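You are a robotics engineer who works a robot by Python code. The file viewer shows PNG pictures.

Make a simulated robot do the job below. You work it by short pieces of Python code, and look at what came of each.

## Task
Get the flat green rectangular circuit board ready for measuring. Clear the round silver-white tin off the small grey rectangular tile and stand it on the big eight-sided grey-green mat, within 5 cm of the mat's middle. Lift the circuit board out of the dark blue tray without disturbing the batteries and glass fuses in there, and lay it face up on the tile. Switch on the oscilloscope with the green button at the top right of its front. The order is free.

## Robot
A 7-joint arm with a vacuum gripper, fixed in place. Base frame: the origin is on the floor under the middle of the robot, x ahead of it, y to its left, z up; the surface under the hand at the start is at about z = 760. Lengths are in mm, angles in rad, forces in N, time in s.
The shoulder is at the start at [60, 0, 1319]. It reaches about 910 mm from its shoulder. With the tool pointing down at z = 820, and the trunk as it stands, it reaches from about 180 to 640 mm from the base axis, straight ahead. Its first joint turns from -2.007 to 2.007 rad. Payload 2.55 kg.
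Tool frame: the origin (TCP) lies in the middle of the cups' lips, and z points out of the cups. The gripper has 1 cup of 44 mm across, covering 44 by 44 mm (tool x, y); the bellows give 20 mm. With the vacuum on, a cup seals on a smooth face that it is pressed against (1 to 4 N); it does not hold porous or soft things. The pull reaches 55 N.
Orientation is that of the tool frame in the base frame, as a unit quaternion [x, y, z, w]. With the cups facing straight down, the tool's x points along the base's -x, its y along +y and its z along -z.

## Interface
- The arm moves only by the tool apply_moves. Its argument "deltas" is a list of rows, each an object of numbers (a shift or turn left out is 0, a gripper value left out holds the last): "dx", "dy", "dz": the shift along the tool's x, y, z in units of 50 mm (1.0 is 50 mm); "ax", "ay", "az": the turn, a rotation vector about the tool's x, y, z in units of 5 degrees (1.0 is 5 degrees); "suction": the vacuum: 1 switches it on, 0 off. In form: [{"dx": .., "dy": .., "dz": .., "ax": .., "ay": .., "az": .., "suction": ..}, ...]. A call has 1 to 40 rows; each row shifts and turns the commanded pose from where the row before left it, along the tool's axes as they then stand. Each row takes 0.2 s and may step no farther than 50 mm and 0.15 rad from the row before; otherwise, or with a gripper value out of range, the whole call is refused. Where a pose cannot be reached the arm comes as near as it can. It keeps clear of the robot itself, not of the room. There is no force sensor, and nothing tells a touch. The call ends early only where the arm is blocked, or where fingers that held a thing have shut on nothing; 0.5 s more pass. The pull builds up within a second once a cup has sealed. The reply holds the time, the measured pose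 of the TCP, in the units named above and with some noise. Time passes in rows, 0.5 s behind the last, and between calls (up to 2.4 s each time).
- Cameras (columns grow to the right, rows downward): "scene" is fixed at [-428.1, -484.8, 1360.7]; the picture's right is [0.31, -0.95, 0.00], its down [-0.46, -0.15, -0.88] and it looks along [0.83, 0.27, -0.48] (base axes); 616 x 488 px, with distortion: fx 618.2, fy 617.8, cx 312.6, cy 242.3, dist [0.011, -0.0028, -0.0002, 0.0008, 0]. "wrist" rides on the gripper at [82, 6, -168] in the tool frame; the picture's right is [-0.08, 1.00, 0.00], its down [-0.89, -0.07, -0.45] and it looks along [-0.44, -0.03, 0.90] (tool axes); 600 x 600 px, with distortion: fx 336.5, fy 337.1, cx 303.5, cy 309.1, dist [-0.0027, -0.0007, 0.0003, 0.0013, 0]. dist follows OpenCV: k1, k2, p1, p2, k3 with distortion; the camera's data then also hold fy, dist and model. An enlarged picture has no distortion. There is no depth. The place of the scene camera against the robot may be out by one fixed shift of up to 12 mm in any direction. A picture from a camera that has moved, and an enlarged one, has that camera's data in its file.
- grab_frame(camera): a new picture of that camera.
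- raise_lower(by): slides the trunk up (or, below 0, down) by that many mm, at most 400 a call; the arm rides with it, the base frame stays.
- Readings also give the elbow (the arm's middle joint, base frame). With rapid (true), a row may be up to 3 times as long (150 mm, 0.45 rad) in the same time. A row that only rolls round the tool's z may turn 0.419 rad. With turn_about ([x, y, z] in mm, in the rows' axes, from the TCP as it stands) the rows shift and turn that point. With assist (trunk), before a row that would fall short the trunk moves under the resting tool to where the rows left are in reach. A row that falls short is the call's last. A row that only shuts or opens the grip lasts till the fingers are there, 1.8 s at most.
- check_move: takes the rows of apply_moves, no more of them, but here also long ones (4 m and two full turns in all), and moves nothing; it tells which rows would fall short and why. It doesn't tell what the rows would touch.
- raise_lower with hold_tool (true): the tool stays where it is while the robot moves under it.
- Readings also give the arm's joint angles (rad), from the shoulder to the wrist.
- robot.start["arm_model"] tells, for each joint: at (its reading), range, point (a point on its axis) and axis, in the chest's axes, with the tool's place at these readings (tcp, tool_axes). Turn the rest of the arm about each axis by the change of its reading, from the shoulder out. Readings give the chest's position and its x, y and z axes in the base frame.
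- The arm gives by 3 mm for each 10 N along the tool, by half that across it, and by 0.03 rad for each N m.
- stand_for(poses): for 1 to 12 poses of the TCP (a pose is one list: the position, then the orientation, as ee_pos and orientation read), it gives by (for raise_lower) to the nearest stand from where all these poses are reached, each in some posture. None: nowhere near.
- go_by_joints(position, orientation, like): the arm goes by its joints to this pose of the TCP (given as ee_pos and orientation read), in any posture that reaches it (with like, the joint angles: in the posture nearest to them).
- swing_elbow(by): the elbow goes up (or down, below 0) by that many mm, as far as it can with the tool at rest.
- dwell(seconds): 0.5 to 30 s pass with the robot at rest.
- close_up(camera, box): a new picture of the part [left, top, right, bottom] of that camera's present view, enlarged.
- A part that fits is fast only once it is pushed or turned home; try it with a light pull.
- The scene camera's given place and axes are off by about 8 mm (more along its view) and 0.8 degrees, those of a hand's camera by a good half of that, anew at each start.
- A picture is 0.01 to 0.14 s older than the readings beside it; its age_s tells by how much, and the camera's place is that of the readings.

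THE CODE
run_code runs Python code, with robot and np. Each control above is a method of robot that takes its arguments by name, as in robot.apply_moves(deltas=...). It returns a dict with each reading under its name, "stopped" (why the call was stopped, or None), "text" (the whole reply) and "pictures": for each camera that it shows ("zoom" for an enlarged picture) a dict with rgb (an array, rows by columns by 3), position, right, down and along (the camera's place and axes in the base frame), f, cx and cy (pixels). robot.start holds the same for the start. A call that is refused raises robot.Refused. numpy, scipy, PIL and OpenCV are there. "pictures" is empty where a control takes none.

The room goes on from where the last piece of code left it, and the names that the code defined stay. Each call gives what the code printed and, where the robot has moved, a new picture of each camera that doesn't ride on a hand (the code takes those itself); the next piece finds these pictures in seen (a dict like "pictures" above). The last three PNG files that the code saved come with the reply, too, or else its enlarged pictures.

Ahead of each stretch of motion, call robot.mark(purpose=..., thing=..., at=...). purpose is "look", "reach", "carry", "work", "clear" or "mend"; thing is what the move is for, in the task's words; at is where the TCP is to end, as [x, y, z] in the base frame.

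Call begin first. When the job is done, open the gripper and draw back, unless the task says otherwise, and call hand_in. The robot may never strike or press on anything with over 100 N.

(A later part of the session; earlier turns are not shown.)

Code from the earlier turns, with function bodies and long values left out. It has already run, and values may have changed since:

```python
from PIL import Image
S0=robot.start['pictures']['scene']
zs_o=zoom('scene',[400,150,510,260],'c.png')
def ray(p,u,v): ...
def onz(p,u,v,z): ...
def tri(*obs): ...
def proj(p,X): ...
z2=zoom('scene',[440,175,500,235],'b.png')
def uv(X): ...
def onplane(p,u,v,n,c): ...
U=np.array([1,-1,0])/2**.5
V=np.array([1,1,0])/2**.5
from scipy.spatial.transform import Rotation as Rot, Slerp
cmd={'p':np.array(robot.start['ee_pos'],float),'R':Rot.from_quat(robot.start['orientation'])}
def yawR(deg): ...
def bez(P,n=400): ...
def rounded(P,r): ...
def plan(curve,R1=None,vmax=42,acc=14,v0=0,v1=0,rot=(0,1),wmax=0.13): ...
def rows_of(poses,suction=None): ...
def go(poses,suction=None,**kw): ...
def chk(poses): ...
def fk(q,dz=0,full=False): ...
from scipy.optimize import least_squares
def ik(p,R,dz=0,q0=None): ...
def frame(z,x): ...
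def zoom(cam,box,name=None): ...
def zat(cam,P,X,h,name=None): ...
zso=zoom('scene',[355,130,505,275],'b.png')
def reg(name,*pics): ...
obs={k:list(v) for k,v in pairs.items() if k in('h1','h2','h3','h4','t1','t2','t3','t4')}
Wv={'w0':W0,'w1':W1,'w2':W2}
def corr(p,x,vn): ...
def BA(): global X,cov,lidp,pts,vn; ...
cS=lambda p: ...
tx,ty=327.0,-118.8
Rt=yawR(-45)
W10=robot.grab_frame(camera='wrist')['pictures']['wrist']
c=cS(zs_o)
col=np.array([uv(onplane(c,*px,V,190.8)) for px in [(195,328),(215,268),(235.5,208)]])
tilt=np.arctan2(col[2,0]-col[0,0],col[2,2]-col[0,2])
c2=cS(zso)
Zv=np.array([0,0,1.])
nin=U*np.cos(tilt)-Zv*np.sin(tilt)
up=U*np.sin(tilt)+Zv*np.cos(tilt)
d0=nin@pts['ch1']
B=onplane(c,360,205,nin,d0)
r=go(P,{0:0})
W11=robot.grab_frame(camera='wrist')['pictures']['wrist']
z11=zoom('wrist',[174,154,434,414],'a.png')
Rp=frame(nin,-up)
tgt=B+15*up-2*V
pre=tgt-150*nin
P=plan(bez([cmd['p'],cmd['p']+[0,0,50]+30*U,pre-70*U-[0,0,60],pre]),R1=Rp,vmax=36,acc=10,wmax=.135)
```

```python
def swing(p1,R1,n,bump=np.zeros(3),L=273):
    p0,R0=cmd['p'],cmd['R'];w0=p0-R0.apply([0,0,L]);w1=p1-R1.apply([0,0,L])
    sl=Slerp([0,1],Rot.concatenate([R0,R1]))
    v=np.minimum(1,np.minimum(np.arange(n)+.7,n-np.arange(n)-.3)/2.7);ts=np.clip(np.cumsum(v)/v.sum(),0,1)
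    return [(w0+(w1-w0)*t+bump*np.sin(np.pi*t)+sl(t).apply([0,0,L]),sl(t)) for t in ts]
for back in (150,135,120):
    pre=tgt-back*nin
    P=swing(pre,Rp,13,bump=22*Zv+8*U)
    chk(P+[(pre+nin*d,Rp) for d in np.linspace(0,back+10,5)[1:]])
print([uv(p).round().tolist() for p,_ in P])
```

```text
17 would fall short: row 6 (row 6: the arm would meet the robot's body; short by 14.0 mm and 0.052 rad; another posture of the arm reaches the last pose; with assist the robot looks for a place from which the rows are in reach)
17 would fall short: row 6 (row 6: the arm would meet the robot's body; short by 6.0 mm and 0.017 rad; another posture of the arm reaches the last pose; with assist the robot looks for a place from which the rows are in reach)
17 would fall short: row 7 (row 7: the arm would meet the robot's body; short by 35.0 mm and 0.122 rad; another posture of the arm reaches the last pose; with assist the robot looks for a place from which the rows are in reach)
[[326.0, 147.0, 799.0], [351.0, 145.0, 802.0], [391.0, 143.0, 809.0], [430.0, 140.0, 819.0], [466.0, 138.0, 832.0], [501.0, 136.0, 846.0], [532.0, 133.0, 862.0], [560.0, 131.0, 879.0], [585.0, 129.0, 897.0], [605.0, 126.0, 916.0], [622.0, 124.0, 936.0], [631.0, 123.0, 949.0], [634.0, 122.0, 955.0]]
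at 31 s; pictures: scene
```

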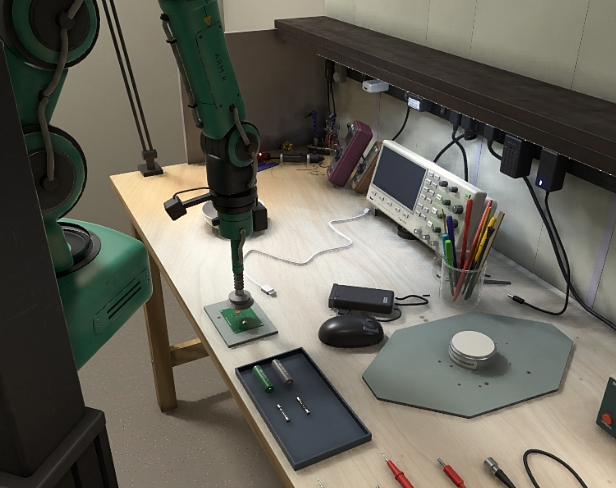

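```python
qn=np.array(r['joint angles'])
def jswing(p1,R1,n,q0,bump=np.zeros(3),guess=None):
    qa,_=ik(cmd['p'],cmd['R'],-200,q0)
    qb,e=ik(p1,R1,-200,qa if guess is None else guess);print(np.round(qa,2).tolist(),np.round(qb,2).tolist(),e)
    v=np.minimum(1,np.minimum(np.arange(n)+.7,n-np.arange(n)-.3)/2.7);ts=np.clip(np.cumsum(v)/v.sum(),0,1)
    out=[]
    for t in ts[:-1]:
        p,R=fk(qa+(qb-qa)*t,-200);out.append((p+bump*np.sin(np.pi*t),R))
    return out+[(p1,R1)]
g=qn.copy();g[4]=.3;g[5]=-1.1;g[6]=0
for back in (150,):
    pre=tgt-back*nin
    P=jswing(pre,Rp,13,qn,bump=28*Zv,guess=g)
    chk(P+[(pre+nin*d,Rp) for d in np.linspace(0,back+10,5)[1:]])
print([uv(p).round().tolist() for p,_ in P])
```

```text
[0.42, 0.33, 0.35, 2.21, 0.0, 0.26, 0.36] [0.53, 0.47, 0.37, 2.1, 0.28, -1.11, -0.06] 0.0010173409596279316
17 every row is in reach
[[324.0, 150.0, 800.0], [345.0, 156.0, 804.0], [379.0, 165.0, 814.0], [412.0, 170.0, 826.0], [445.0, 173.0, 841.0], [477.0, 172.0, 857.0], [506.0, 169.0, 873.0], [533.0, 164.0, 890.0], [557.0, 156.0, 908.0], [577.0, 145.0, 927.0], [594.0, 134.0, 945.0], [602.0, 125.0, 958.0], [605.0, 122.0, 963.0]]
at 31 s; pictures: scene
```

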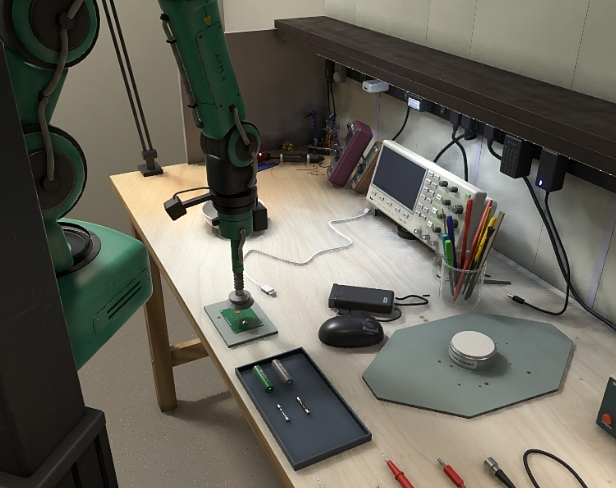

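```python
robot.mark(purpose='reach',thing='green button of the oscilloscope',at=[float(v) for v in tgt])
r=go(P)
W12=robot.grab_frame(camera='wrist')['pictures']['wrist'];Image.fromarray(W12['rgb']).save('w.png')
z12=zat('wrist',W12,B,55,'a.png')
z12w=zat('wrist',W12,B-30*Zv,135,'b.png')
```

```text
time: 34.6
ee_pos: [513.4, -342.0, 961.3]
orientation: [0.303, 0.735, -0.231, 0.56]
joint angles: [0.532, 0.41, 0.49, 2.03, 0.272, -1.1, -0.058]
elbow: [240.3, -103.7, 1335.8]
joints allow a turn about the tool's z of: [2.967, -2.967]
trunk travel left (down, up): [-671.0, 319.0]
chest position: [-0.1, 1.1, 1123.7]
chest axes: [[1.0, 0.0, -0.0006], [0.0, 1.0, -0.0002], [0.0006, 0.0002, 1.0]]
stopped None cmd [ 514.  -341.6  962.7] pics []
at 35 s; pictures: scene, w.png, a.png, b.png
```

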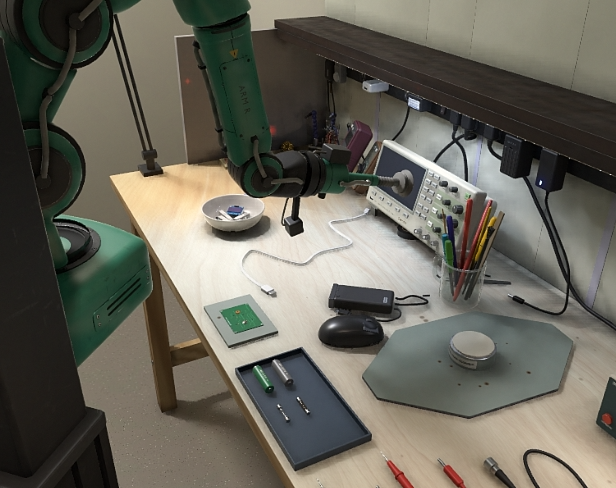

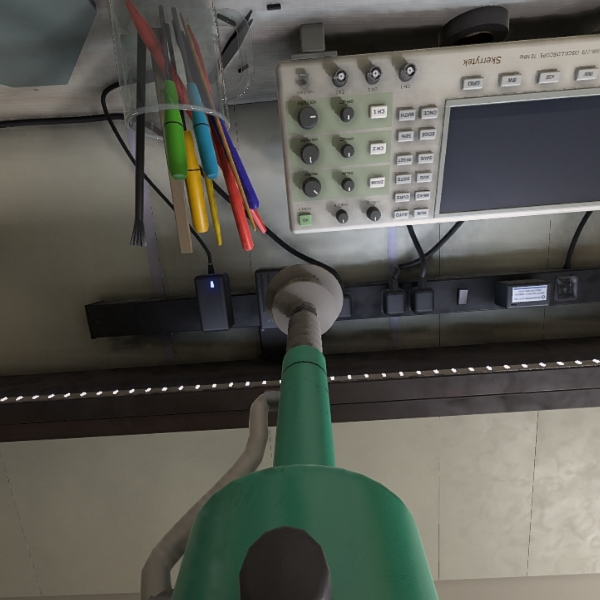

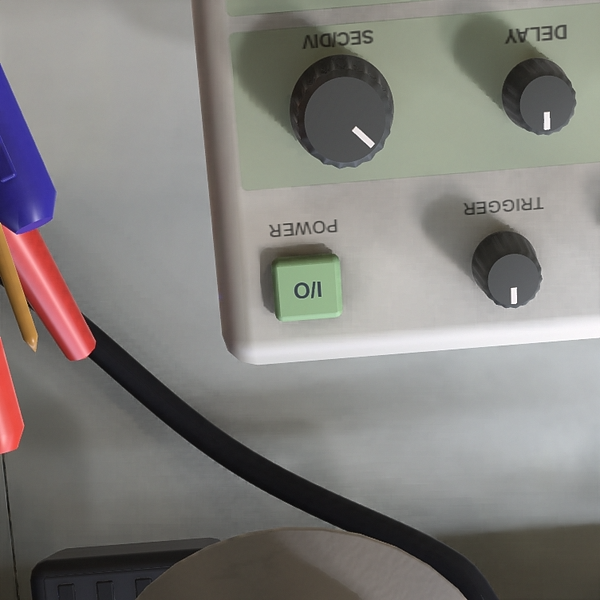

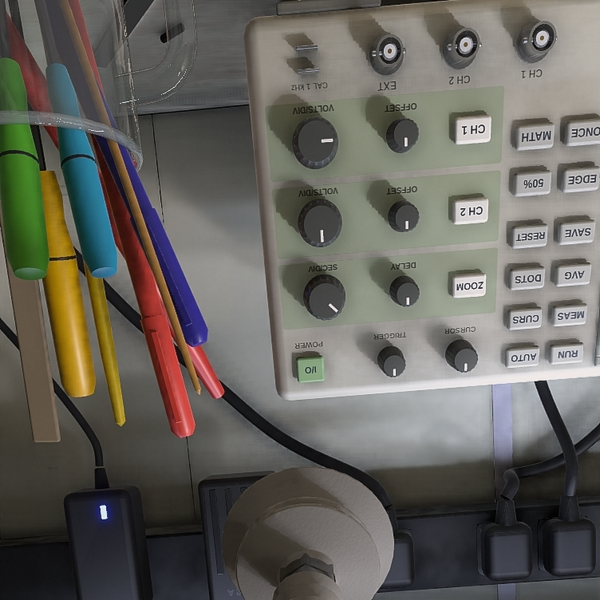

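```python
r12=r
reg('w12',W12,z12,z12w);Wv['w12']=W12
reg('w11',W11,z11);Wv['w11']=W11
obs['t1'].append((z11,78,152));obs['t2'].append((z11,526,116));obs['t3'].append((z11,512,396));obs['t4'].append((z11,133,424))
obs['ext'].append((z12w,391.5,50));obs['bnc2'].append((z12w,465.5,46));obs['bnc1'].append((z12w,542.5,38.5));obs['ch1'].append((z12w,473.5,129.5))
obs['btn']=[(zs_o,360,205),(z12,308.5,290)]
obs['zoomb']=[(zs_o,235.5,208),(z12w,469.5,285.5)]
obs['run']=[(zs_o,199,105.5),(z12w,567.5,354.5)]
obs['secm']=[(zs_o,305.5,252.5),(z12,363.5,137.5)]
obs['trigm']=[(zs_o,290,168),(z12,514.5,296)]
BA()
for nm,a,b in [('red',(374,218),(184,433)),('pink',(466,222),(217,396)),('brush',(253,261),(199,393)),('blue',(284,294),(197,338)),('teal',(262,378),(103,272)),('green',(277,402),(30,273))]:
    Xp,e=tri((cS(zs_o),*a),(cS(z12w),*b));print(nm,uv(Xp),e)
Rm=Rot.from_quat(r['orientation']);pm=np.array(r['ee_pos'])
print('rot err',np.degrees((Rp.inv()*Rm).as_rotvec()))
tl=lambda P:Rm.inv().apply(P-pm)
print('btn in tool',tl(pts['btn']),'sec',tl(pts['secm']),'trig',tl(pts['trigm']))
c=cS(z12)
for nm,px,k in [('secC',(345,119),'secm'),('secEdge',(345,168),'secm'),('trigC',(514,279),'trigm'),('trigEdge',(478,279),'trigm'),('bL',(277,290),'btn'),('bR',(341,288),'btn'),('bT',(309,320),'btn'),('bB',(308,260),'btn')]:
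    print(nm,tl(onplane(c,*px,nin,nin@pts[k])))
zs12=zoom('scene',[375,145,495,240],'a.png')
```

```text
cost 23.643333630815945 154 scene [ 0.3  0.4 -0.4] [-4.6  6.   4.3] wrist [-0.5 -0.2 -0. ] [-0.5  2.3 -7.2]
lid [ 328.6 -116.6  790.2   30.6] [0.9 0.7 0.8 0.2]
h1 [  89.4 -310.4  763.6] [ 282.7 -156.3  763.6] [0.6 0.5 1. ]
h2 [ 121.2 -278.5  763.9] [ 282.6 -111.2  763.9] [0.6 0.5 1. ]
h3 [ 167.2 -324.6  764.2] [ 347.7 -111.3  764.2] [0.8 0.4 1.1]
h4 [ 135.4 -356.5  764. ] [ 347.8 -156.3  764. ] [0.7 0.4 1.1]
t1 [ 256.8 -128.9  764.2] [272.7  90.4 764.2] [0.7 0.6 0.8]
t2 [341.1 -44.9 764.8] [273.  209.5 764.8] [1.  0.8 1. ]
t3 [ 400.6 -104.5  765.1] [357.2 209.4 765.1] [1.  0.7 0.9]
t4 [ 316.6 -188.7  764.8] [357.2  90.4 764.8] [0.7 0.5 0.8]
s1 [ 336.5 -572.2  765.4] [ 642.5 -166.7  765.4] [1.2 0.8 1.6]
s2 [ 292.3 -515.3  765.6] [ 571.  -157.7  765.6] [1.  0.6 1.4]
s3 [ 278.3 -478.1  765.3] [ 534.8 -141.3  765.3] [0.9 0.5 1.4]
s4 [ 352.2 -463.6  765.9] [576.9 -78.8 765.9] [2.4 0.7 2.6]
s5 [ 397.4 -539.   765.4] [ 662.2 -100.1  765.4] [2.  0.8 2.2]
s6 [ 395.6 -487.   765.9] [624.1 -64.6 765.9] [2.8 0.8 2.8]
ext [ 615.1 -388.2  804.7] [709.4 160.4 804.7] [1.1 0.7 0.9]
bnc2 [ 633.3 -369.4  805.4] [709.  186.6 805.4] [1.2 0.7 0.9]
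bnc1 [ 653.4 -350.9  805.1] [710.1 213.9 805.1] [1.2 0.7 0.9]
ch1 [ 647.9 -376.5  828.1] [724.3 191.9 828.1] [1.5 0.9 0.9]
cu [ 116.9 -306.3  765.1] [ 299.2 -133.9  765.1] [0.6 0.5 1. ]
btn [ 614.1 -439.5  910.1] [745.  123.4 910.1] [1.2 0.8 0.8]
zoomb [ 657.6 -386.9  882. ] [738.6 191.4 882. ] [1.6 0.9 1. ]
run [ 694.1 -363.1  912. ] [747.6 234.  912. ] [1.8 0.9 1. ]
secm [ 611.  -420.8  887.4] [729.6 134.5 887.4] [1.2 0.8 0.8]
trigm [ 633.2 -408.9  914.2] [736.9 158.6 914.2] [1.3 0.8 0.8]
red [706.3  73.1 932.6] [0.3, 0.3]
pink [760.3  79.8 917.5] [0.0, 0.0]
brush [661.8  87.2 918.8] [0.5, 0.5]
blue [678.5  86.2 900.7] [0.4, 0.4]
teal [652.7  63.3 881.5] [0.0, 0.0]
green [644.4  44.  882.1] [0.4, 0.4]
rot err [-0.2  0.2 -0.1]
btn in tool [ 12.2   1.8 148.7] sec [ 38.1  12.9 139.9] trig [ 10.3  37.  139.9]
secC [ 41.2  10.1 139.9]
secEdge [ 33.5   9.5 139.9]
trigC [ 13.2  37.  139.9]
trigEdge [ 13.6  30.9 139.9]
bL [ 12.6  -3.7 148.7]
bR [ 12.    7.5 148.7]
bT [  6.9   1.5 148.7]
bB [ 17.3   2.1 148.7]
at 35 s; pictures: a.png
```

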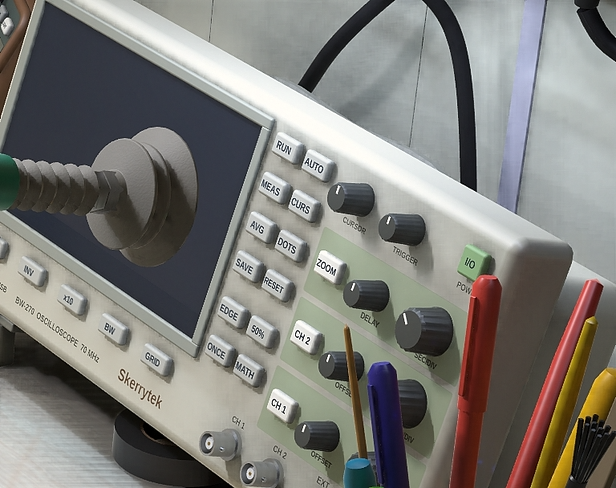

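```python
cmd['p']=(cmd['p']+pm)/2
touch=pts['btn']+14*up-1.5*V
robot.mark(purpose='work',thing='green button of the oscilloscope',at=[float(v) for v in touch+5*nin])
P=plan([cmd['p'],touch-12*nin],vmax=30,acc=8,v1=7)+[(touch+d*nin,Rp) for d in (-6,-1.5,2,5)]
r=go(P)
print('depth',(np.array(r['ee_pos'])-touch)@nin)
W13=robot.grab_frame(camera='wrist')['pictures']['wrist'];Image.fromarray(W13['rgb']).save('w.png')
z13=zoom('wrist',[224,194,404,374],'a.png')
zs13=zoom('scene',[425,160,505,230],'b.png')
```

```text
time: 38.2
ee_pos: [617.4, -448.7, 922.2]
orientation: [0.305, 0.735, -0.232, 0.559]
joint angles: [0.614, 0.824, 0.347, 1.482, 0.222, -0.82, -0.106]
elbow: [284.9, -160.5, 1256.0]
joints allow a turn about the tool's z of: [3.142, -2.793]
trunk travel left (down, up): [-675.0, 315.0]
chest position: [0.4, 0.7, 1123.7]
chest axes: [[1.0, 0.0, -0.001], [0.0, 1.0, 0.0002], [0.001, -0.0002, 1.0]]
stopped None cmd [ 619.  -446.6  922.3] pics []
depth 5.3853336541716885
at 38 s; pictures: scene, w.png, a.png, b.png
```

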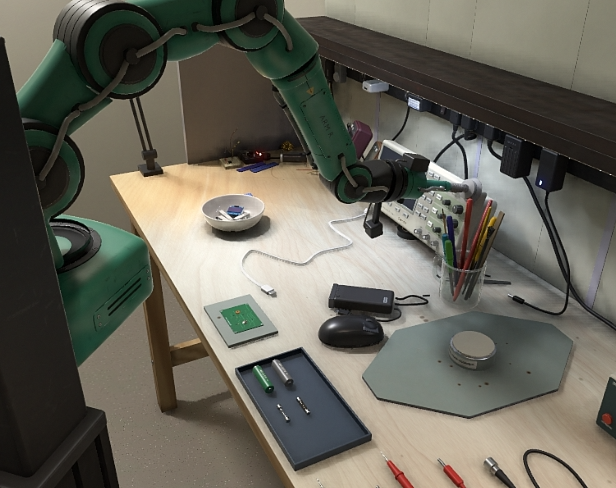

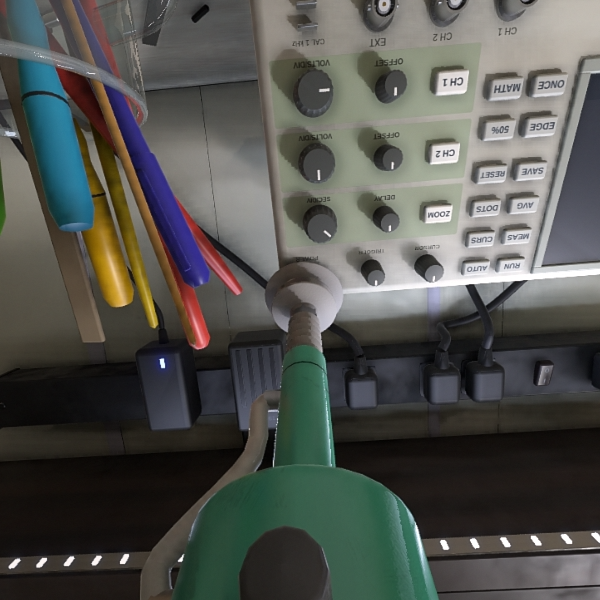

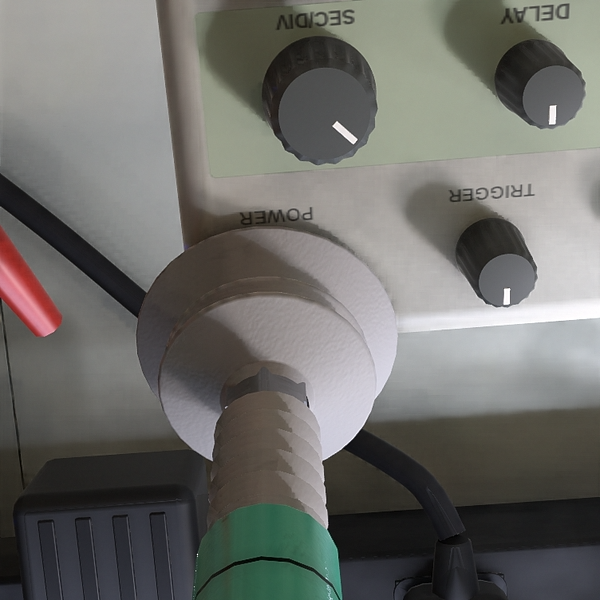

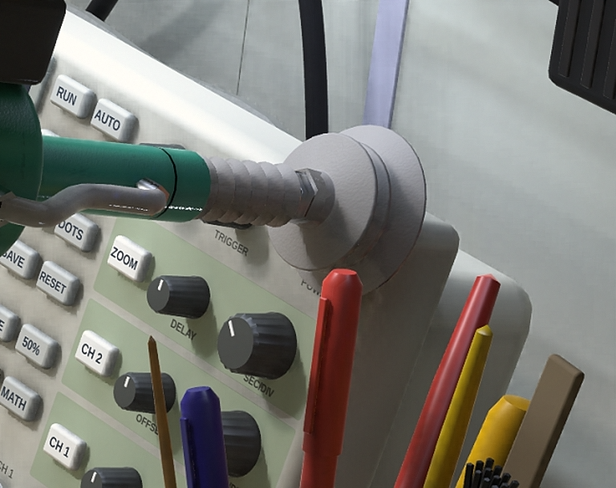

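```python
reg('w13',W13,z13);reg('S',zs13)
cw=cS(z13);cs_=cS(zs13)
for nm,a,b in [('secm',(232,328),(345,133)),]:
    Xp,e=tri((cs_,*a),(cw,*b));print(nm,Xp-pts[nm],e)
print('zoom btn px',proj(cs_,pts['zoomb']),proj(cs_,pts['run']),proj(cs_,pts['ch1']))
Xp,e=tri((cs_,232,243),(cw,492,193));print('panel depth',(Xp-pts['btn'])@nin,e)
wl=[(137,345),(155,282),(205,240),(267,226),(330,240),(378,280),(398,342)];sl_=[(372,125),(400,135),(420,163),(426,200),(417,240),(395,275)]
def f(T): return [np.linalg.norm(onplane(cw,*p,nin,nin@T[:3])-T[:3])-T[3] for p in wl]+[np.linalg.norm(onplane(cs_,*p,nin,nin@T[:3])-T[:3])-T[3] for p in sl_]
s=least_squares(f,np.r_[touch,22]);d=s.x[:3]-pts['btn'];print('lip',d@nin,d@up,d@V,s.x[3],s.fun)
zc2=zoom('wrist',[254,254,354,354],'a.png')
zoom('scene',[360,130,460,230],'b.png');zoom('wrist',[380,50,600,290],'c.png');
```

```text
secm [ 0.2  0.7 -0.2] [0.2, 0.2]
zoom btn px [124.6 258.2] [67.1 96.1] [ 61.  445.2]
panel depth 4.755774050569082 [0.2, 0.2]
lip 4.963111451283574 13.778035627585432 -2.8708974866559167 22.167504698357956 [ 0.4  0.2 -0.2 -0.3 -0.1  0.3  0.6 -0.9 -0.1  0.4  0.4 -0.2 -0.3]
at 38 s; pictures: a.png, b.png, c.png
```

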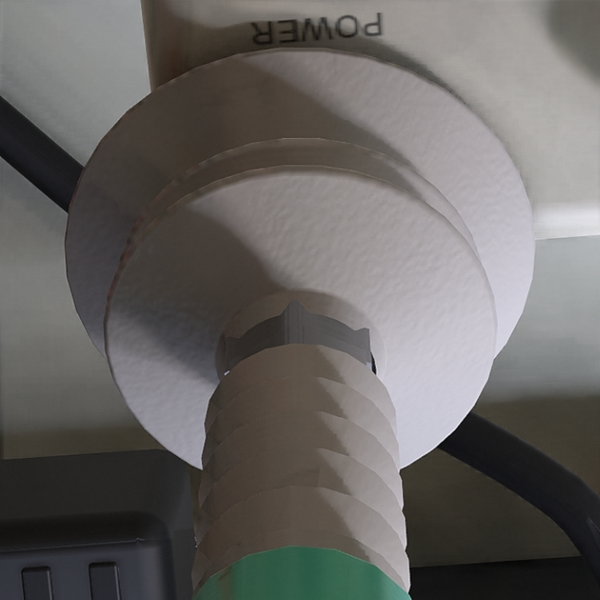

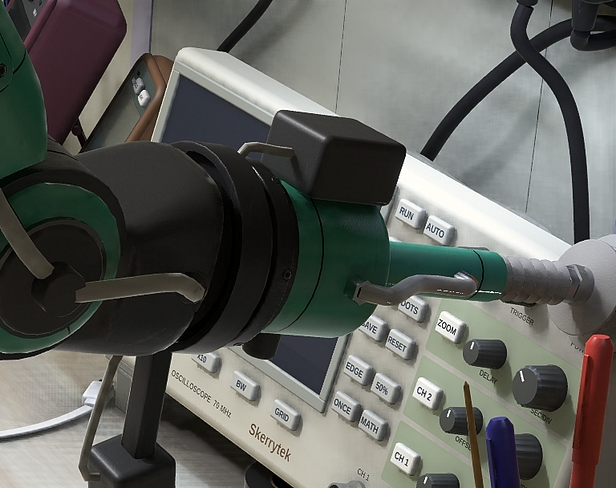

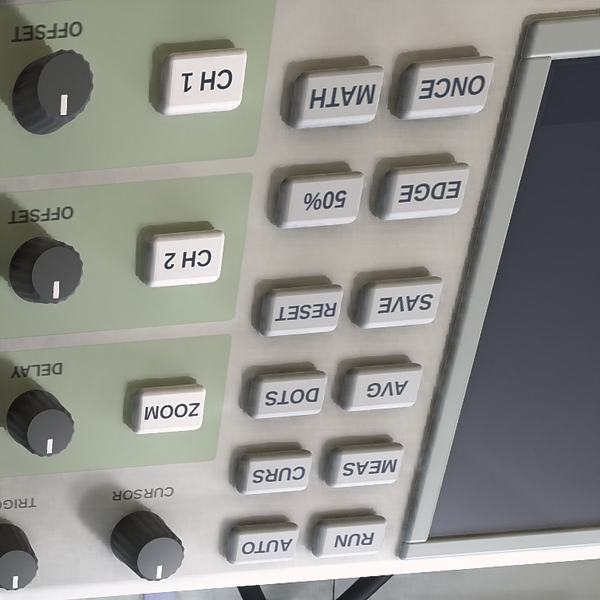

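```python
r=robot.dwell(seconds=1.0);print(r['text'])
zc3=zoom('wrist',[254,254,354,354],'a.png')
W14=robot.grab_frame(camera='wrist')['pictures']['wrist'];Image.fromarray(W14['rgb']).save('w.png')
```

```text
time: 39.2
ee_pos: [618.3, -448.1, 924.2]
orientation: [0.305, 0.735, -0.232, 0.559]
joint angles: [0.616, 0.822, 0.346, 1.482, 0.22, -0.819, -0.106]
elbow: [283.4, -161.4, 1259.0]
trunk travel left (down, up): [-675.0, 315.0]
chest position: [0.3, 0.7, 1123.7]
chest axes: [[1.0, 0.0, -0.001], [0.0, 1.0, 0.0001], [0.001, -0.0001, 1.0]]
at 39 s; pictures: scene, a.png, w.png
```

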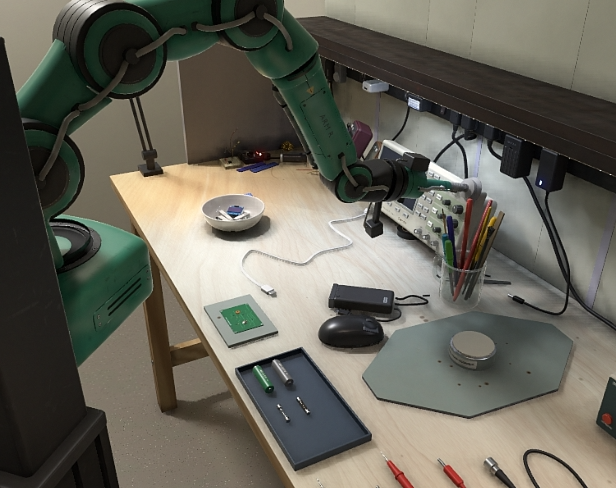

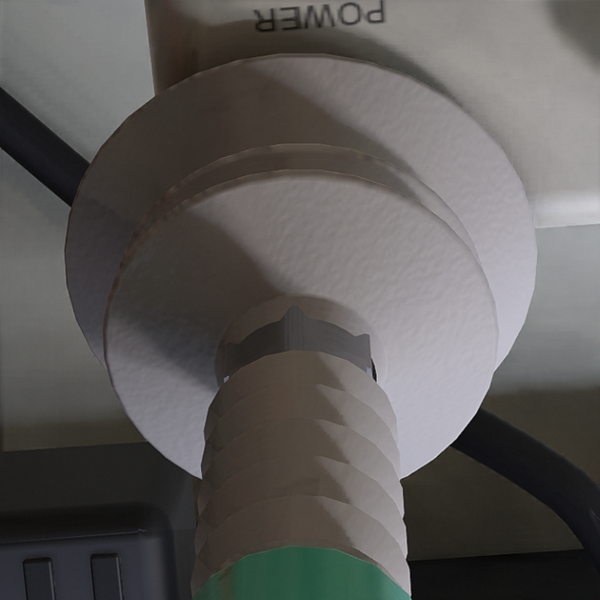

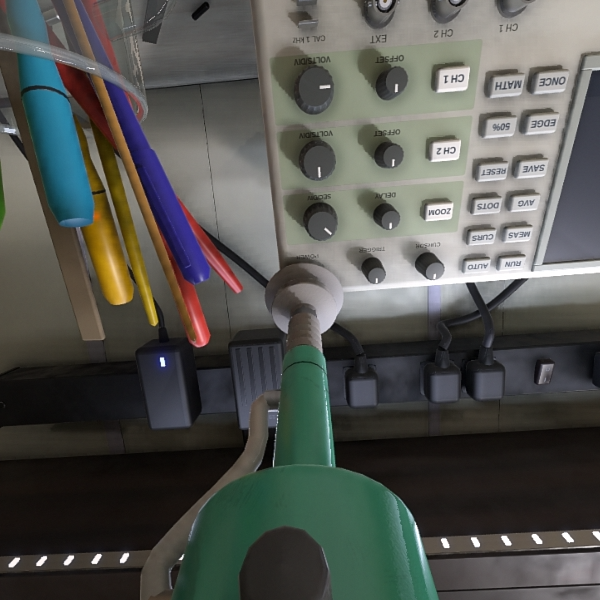

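```python
p0=cmd['p'].copy();d=4*nin-5*up
robot.mark(purpose='work',thing='green button of the oscilloscope',at=[float(v) for v in p0+d])
r=go([(p0+d*t,Rp) for t in (.35,.7,1)])
e=np.array(r['ee_pos'])-pts['btn'];print('depth',e@nin,e@up,e@V)
zc3=zoom('wrist',[254,254,354,354],'a.png')
W15=robot.grab_frame(camera='wrist')['pictures']['wrist'];Image.fromarray(W15['rgb']).save('w.png')
zs15=zoom('scene',[425,160,505,230],'b.png')
```

```text
time: 40.2
ee_pos: [619.9, -448.7, 917.2]
orientation: [0.304, 0.735, -0.232, 0.56]
joint angles: [0.616, 0.843, 0.346, 1.464, 0.218, -0.822, -0.105]
elbow: [284.3, -159.0, 1253.7]
joints allow a turn about the tool's z of: [3.142, -2.793]
trunk travel left (down, up): [-675.0, 315.0]
chest position: [0.2, 0.8, 1123.7]
chest axes: [[1.0, 0.0, -0.0009], [0.0, 1.0, 0.0001], [0.0009, -0.0001, 1.0]]
stopped None cmd [ 620.8 -448.4  916.4] pics []
depth 8.3995341407849 9.618188413175924 -2.3815191861718437
at 40 s; pictures: scene, a.png, w.png, b.png
```

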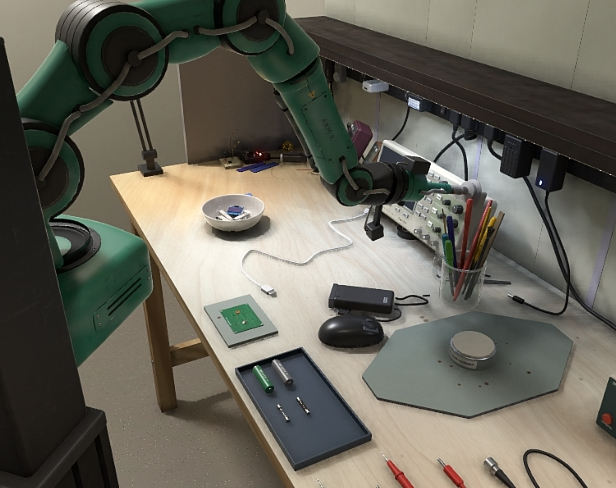

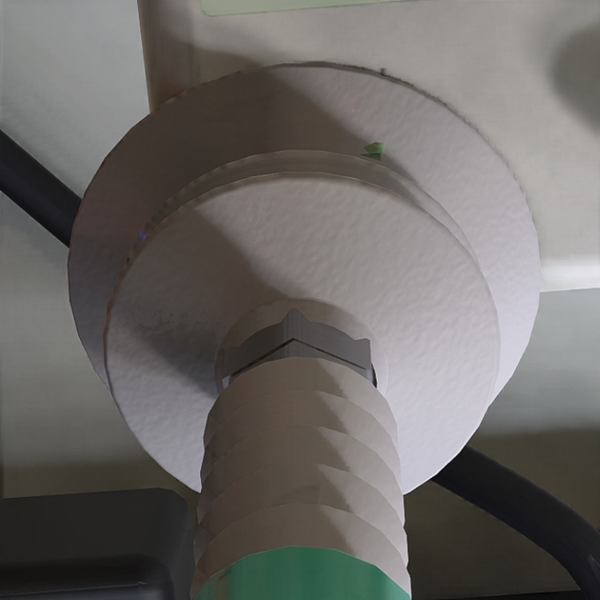

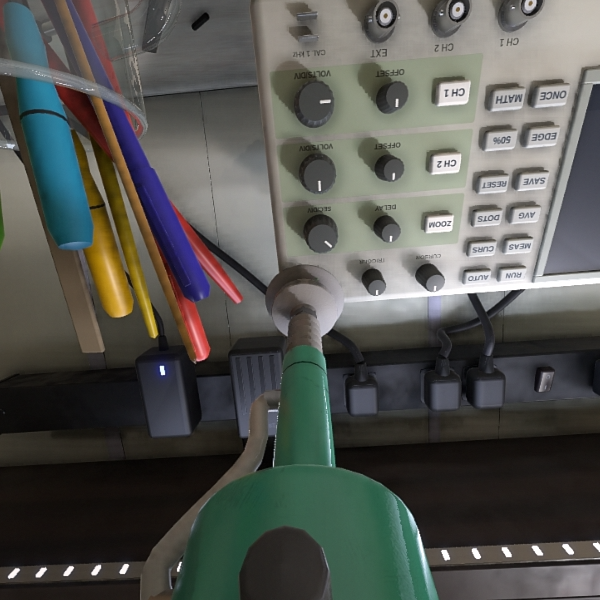

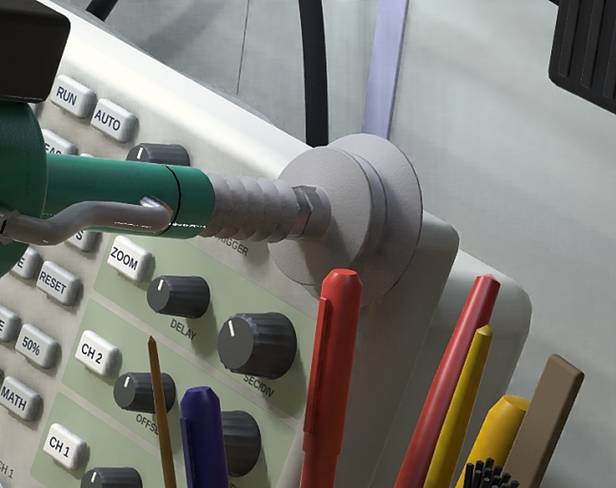

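```python
Bt=pts['btn']
# commanded pose corrected by the mean offset of the last readings (about 0.9 mm to the right, 0.6 up)
cmd['p']=cmd['p']-0.9*V+0.6*up
rim=Bt+17.3*up-12*V
robot.mark(purpose='mend',thing='green button of the oscilloscope',at=[float(v) for v in rim-6*nin])
p0=cmd['p'].copy()
P=plan(bez([p0,p0-14*nin,rim-6*nin]),vmax=8,acc=4)
r=go(P)
e=np.array(r['ee_pos'])-Bt;print('depth',e@nin,e@up,e@V)
zc3=zoom('wrist',[244,224,364,344],'a.png')
W16=robot.grab_frame(camera='wrist')['pictures']['wrist'];Image.fromarray(W16['rgb']).save('w.png')
zs16=zoom('scene',[425,160,505,230],'b.png')
```

```text
time: 41.5
ee_pos: [604.5, -447.4, 928.0]
orientation: [0.303, 0.735, -0.231, 0.56]
joint angles: [0.63, 0.777, 0.363, 1.529, 0.199, -0.838, -0.093]
elbow: [273.5, -156.8, 1270.1]
joints allow a turn about the tool's z of: [2.967, -2.793]
trunk travel left (down, up): [-675.0, 315.0]
chest position: [0.2, 0.7, 1123.7]
chest axes: [[1.0, 0.0, -0.0009], [0.0, 1.0, 0.0002], [0.0009, -0.0002, 1.0]]
stopped None cmd [ 604.7 -447.1  928.4] pics []
depth -5.823197191649722 16.952962673191113 -12.351724800902138
at 42 s; pictures: scene, a.png, w.png, b.png
```

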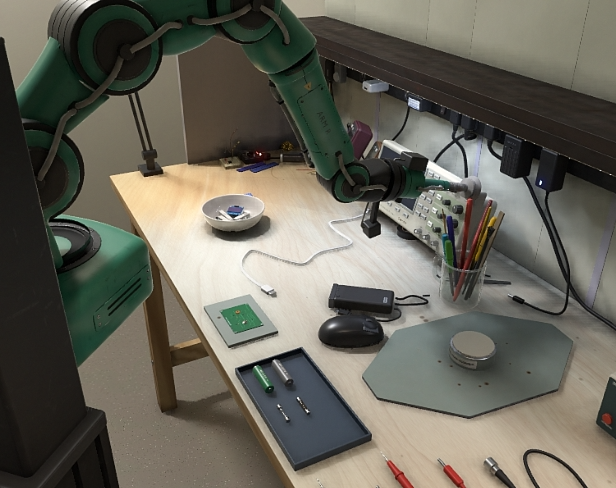

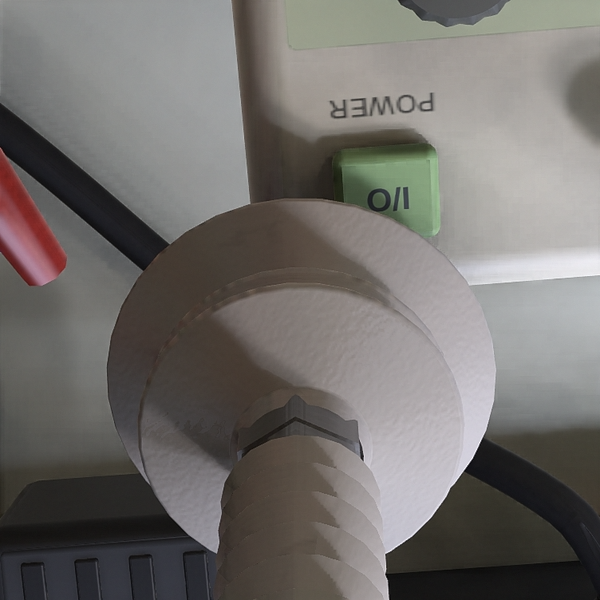

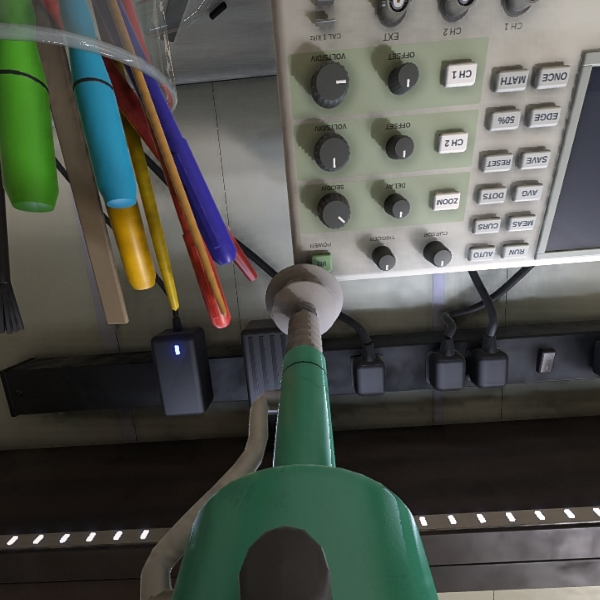

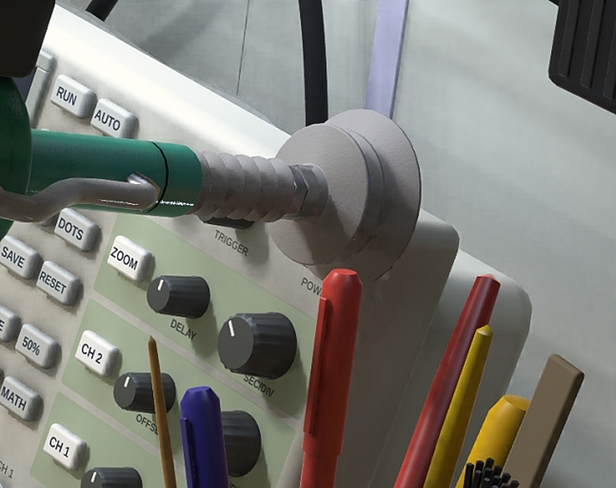

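```python
robot.mark(purpose='work',thing='green button of the oscilloscope',at=[float(v) for v in rim+9*nin])
rim2=rim-0.5*up+0.5*V
r=go([(rim2+d*nin,Rp) for d in (-2,2,6,9)])
e=np.array(r['ee_pos'])-Bt;print('depth',e@nin,e@up,e@V)
zc3=zoom('wrist',[244,224,364,344],'a.png')
W17=robot.grab_frame(camera='wrist')['pictures']['wrist'];Image.fromarray(W17['rgb']).save('w.png')
zs17=zoom('scene',[425,160,505,230],'b.png')
```

```text
time: 42.7
ee_pos: [615.5, -456.6, 924.9]
orientation: [0.303, 0.735, -0.231, 0.56]
joint angles: [0.634, 0.824, 0.346, 1.471, 0.199, -0.808, -0.098]
elbow: [279.4, -161.2, 1258.2]
joints allow a turn about the tool's z of: [2.967, -2.793]
trunk travel left (down, up): [-675.0, 315.0]
chest position: [0.1, 0.8, 1123.7]
chest axes: [[1.0, 0.0, -0.0008], [0.0, 1.0, 0.0001], [0.0008, -0.0001, 1.0]]
stopped None cmd [ 615.2 -456.9  924. ] pics []
depth 8.77391568944699 17.697472939420837 -11.078932594766385
at 43 s; pictures: scene, a.png, w.png, b.png
```

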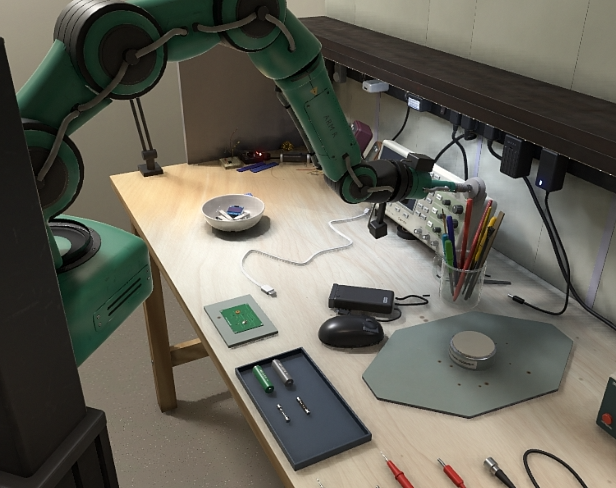

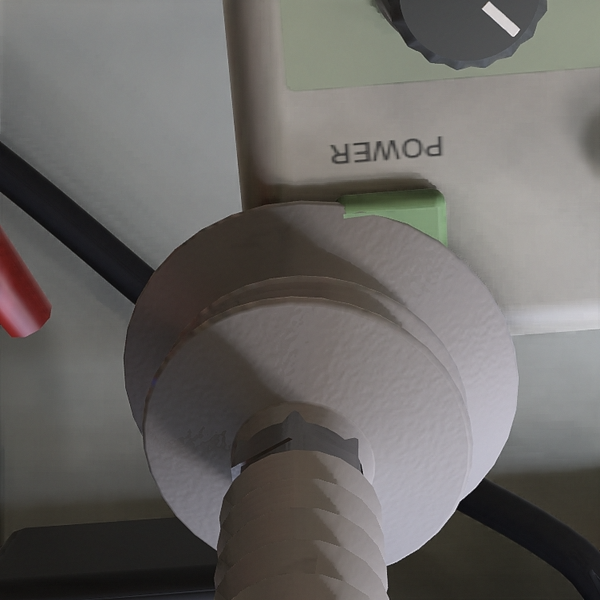

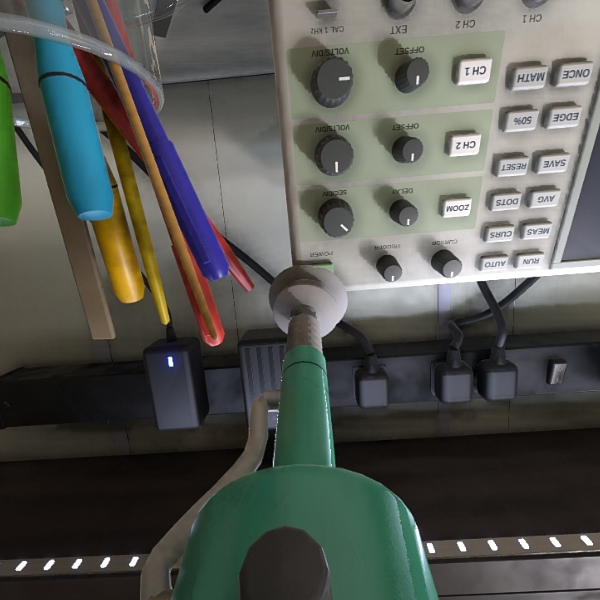

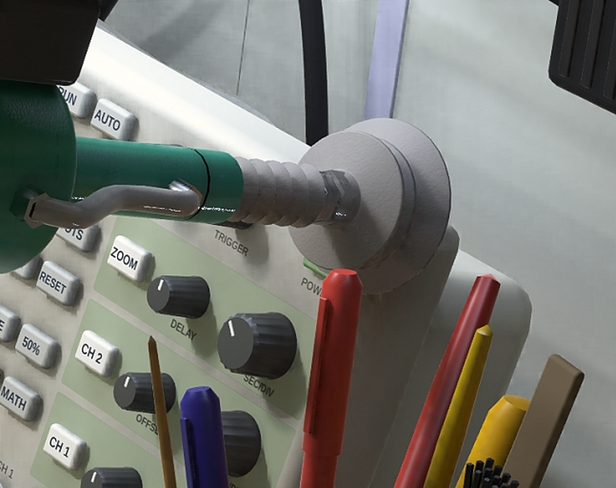

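```python
robot.mark(purpose='work',thing='green button of the oscilloscope',at=[float(v) for v in rim2+13*nin])
r=go([(rim2+d*nin,Rp) for d in (11.5,13)])
e=np.array(r['ee_pos'])-Bt;print('depth',e@nin,e@up,e@V)
zc4=zoom('wrist',[244,224,364,344],'a.png')
W18=robot.grab_frame(camera='wrist')['pictures']['wrist'];Image.fromarray(W18['rgb']).save('w.png')
zs18=zoom('scene',[425,160,505,230],'b.png')
```

```text
time: 43.5
ee_pos: [616.4, -458.2, 924.2]
orientation: [0.303, 0.735, -0.231, 0.56]
joint angles: [0.635, 0.834, 0.34, 1.457, 0.197, -0.799, -0.098]
elbow: [280.4, -163.3, 1252.2]
joints allow a turn about the tool's z of: [2.967, -2.793]
trunk travel left (down, up): [-675.0, 315.0]
chest position: [0.1, 0.8, 1123.7]
chest axes: [[1.0, 0.0, -0.0008], [0.0, 1.0, 0.0001], [0.0008, -0.0001, 1.0]]
stopped None cmd [ 617.9 -459.6  922.9] pics []
depth 10.663242280130552 17.484294531190113 -11.57390734159696
at 44 s; pictures: scene, a.png, w.png, b.png
```

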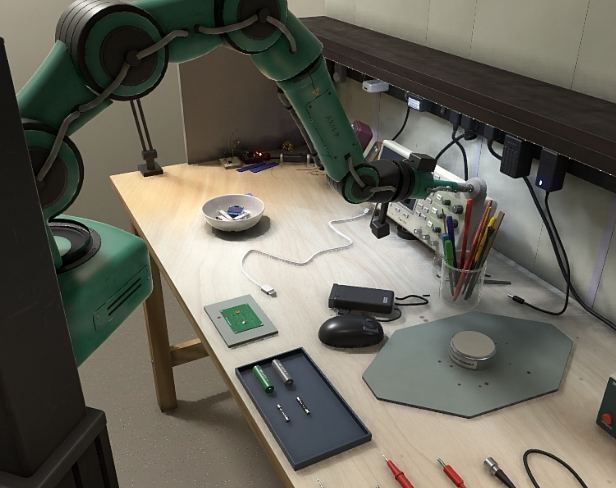

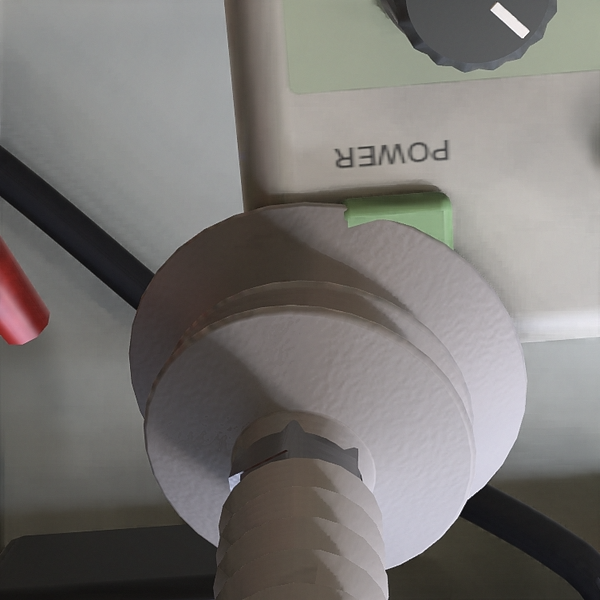

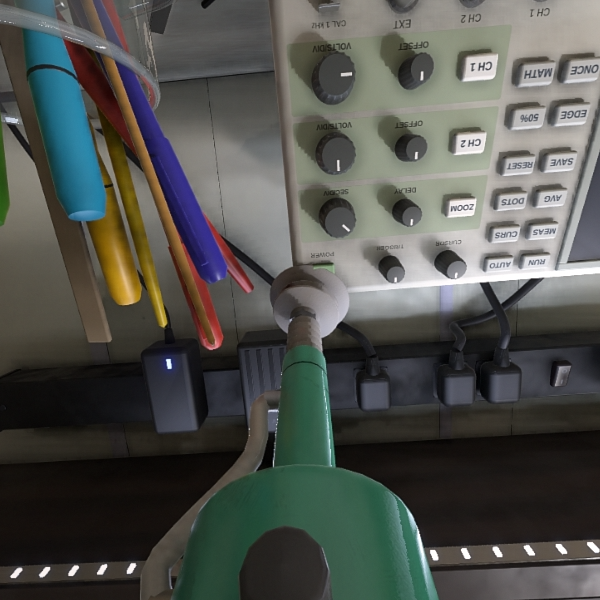

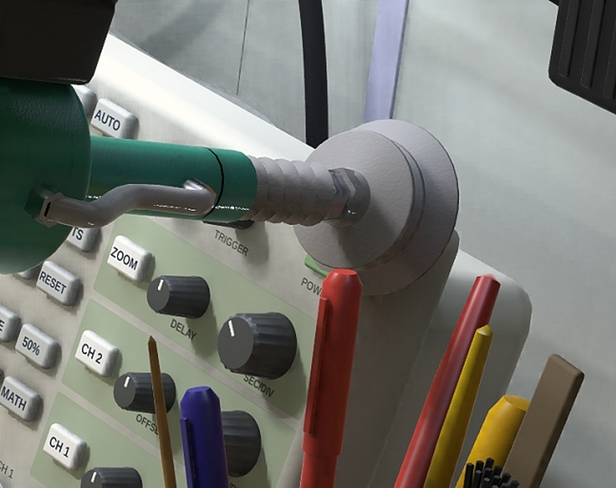

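```python
reg('w18',W18,zc4);reg('S',zs18,z2)
zs18b=zoom('scene',[440,175,500,235]);reg('S',zs18b)
a=z2['rgb'][120:240,230:350];b=zs18b['rgb'][120:240,230:350]
Image.fromarray(np.hstack([a,b])).resize((1440,720),Image.BICUBIC).save('a.png')
zc5=zoom('wrist',[296,240,352,296],'b.png')
cw=cS(zc4);cs_=cS(zs18)
wl=[(130,362),(143,300),(180,250),(235,215),(305,203),(420,232),(470,265),(510,315),(526,375),(515,440),(480,495)]
sl_=[(392,119),(420,127),(445,155),(458,200),(452,245),(430,281),(392,295),(360,128)]
def f(T):
    n=Rp.apply(Rot.from_rotvec([T[3],T[4],0]).apply([0,0,1]))
    return [np.linalg.norm(onplane(cw,*p,n,n@T[:3])-T[:3])-22 for p in wl]+[np.linalg.norm(onplane(cs_,*p,n,n@T[:3])-T[:3])-22 for p in sl_]
s=least_squares(f,np.r_[rim2+8*nin,0,0]);d=s.x[:3]-Bt;print('lip',d@nin,d@up,d@V,np.degrees(s.x[3:]),s.fun)
Rc=Rp*Rot.from_rotvec([s.x[3],s.x[4],0])
for a in range(-45,121,15):
    q=s.x[:3]+Rc.apply([20*np.cos(np.radians(a)),20*np.sin(np.radians(a)),0])-Bt;print(a,np.array([q@nin,q@up,q@V]))
```

```text
lip 7.714118942987872 16.50206308497657 -8.916808547139867 [-8.6 -1.9] [ 0.5  0.6  0.3  0.  -0.5 -0.5  0.1  0.7  0.8  0.5  0.2  0.4  0.5 -0.1
 -0.3  0.1  0.9  0.3 -0.1]
-45 [ 10.3   2.4 -22.9]
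-30 [  9.8  -0.8 -18.8]
-15 [  9.1  -2.8 -14. ]
0 [ 8.4 -3.5 -8.9]
15 [ 7.6 -2.8 -3.8]
30 [ 6.8 -0.8  1. ]
45 [6.1 2.3 5.1]
60 [5.4 6.5 8.2]
75 [ 5.  11.3 10.2]
90 [ 4.7 16.5 10.9]
105 [ 4.7 21.6 10.2]
120 [ 4.8 26.5  8.2]
at 44 s; pictures: a.png, b.png
```

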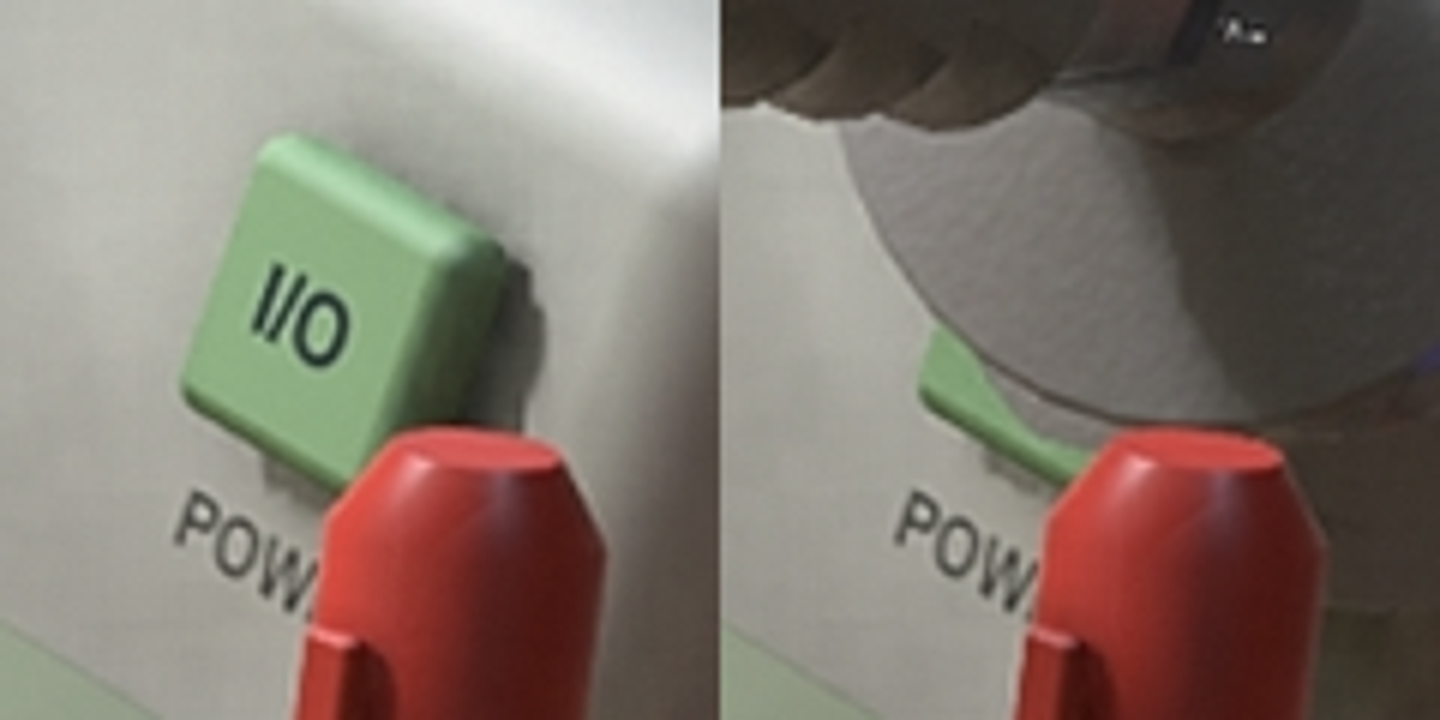

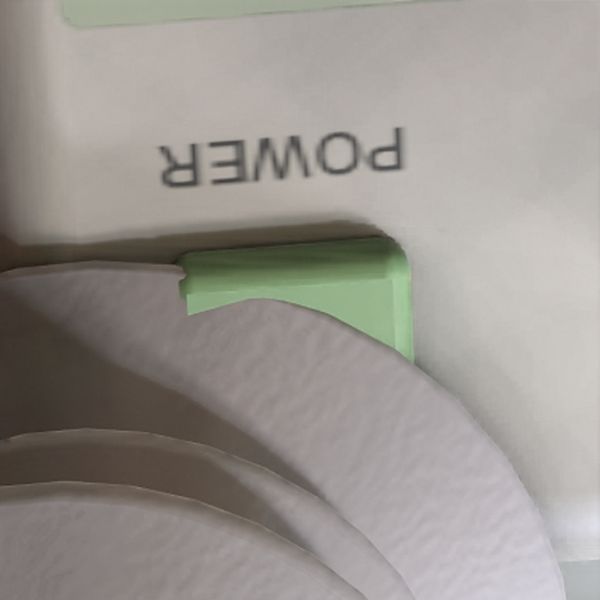

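```python
p0=cmd['p'].copy();d=6*nin-2*V+0.5*up
robot.mark(purpose='work',thing='green button of the oscilloscope',at=[float(v) for v in p0+d])
r=go([(p0+d*t,Rp) for t in (.4,.75,1)])
e=np.array(r['ee_pos'])-Bt;print('depth',e@nin,e@up,e@V)
zc4=zoom('wrist',[244,224,364,344],'a.png')
W19=robot.grab_frame(camera='wrist')['pictures']['wrist'];Image.fromarray(W19['rgb']).save('w.png')
zs19b=zoom('scene',[440,175,500,235])
a=z2['rgb'][120:240,230:350];b=zs19b['rgb'][120:240,230:350]
Image.fromarray(np.hstack([a,b])).resize((1440,720),Image.BICUBIC).save('b.png')
```

```text
time: 44.4
ee_pos: [620.2, -463.0, 922.4]
orientation: [0.303, 0.736, -0.23, 0.56]
joint angles: [0.642, 0.85, 0.333, 1.436, 0.19, -0.785, -0.096]
elbow: [284.3, -165.5, 1251.7]
joints allow a turn about the tool's z of: [2.967, -2.793]
trunk travel left (down, up): [-675.0, 315.0]
chest position: [0.1, 1.0, 1123.7]
chest axes: [[1.0, 0.0001, -0.0008], [-0.0001, 1.0, -0.0001], [0.0008, 0.0001, 1.0]]
stopped None cmd [ 620.7 -465.2  921.8] pics []
depth 17.003473815169446 17.3377882784249 -12.281014122783468
at 44 s; pictures: scene, a.png, w.png, b.png
```

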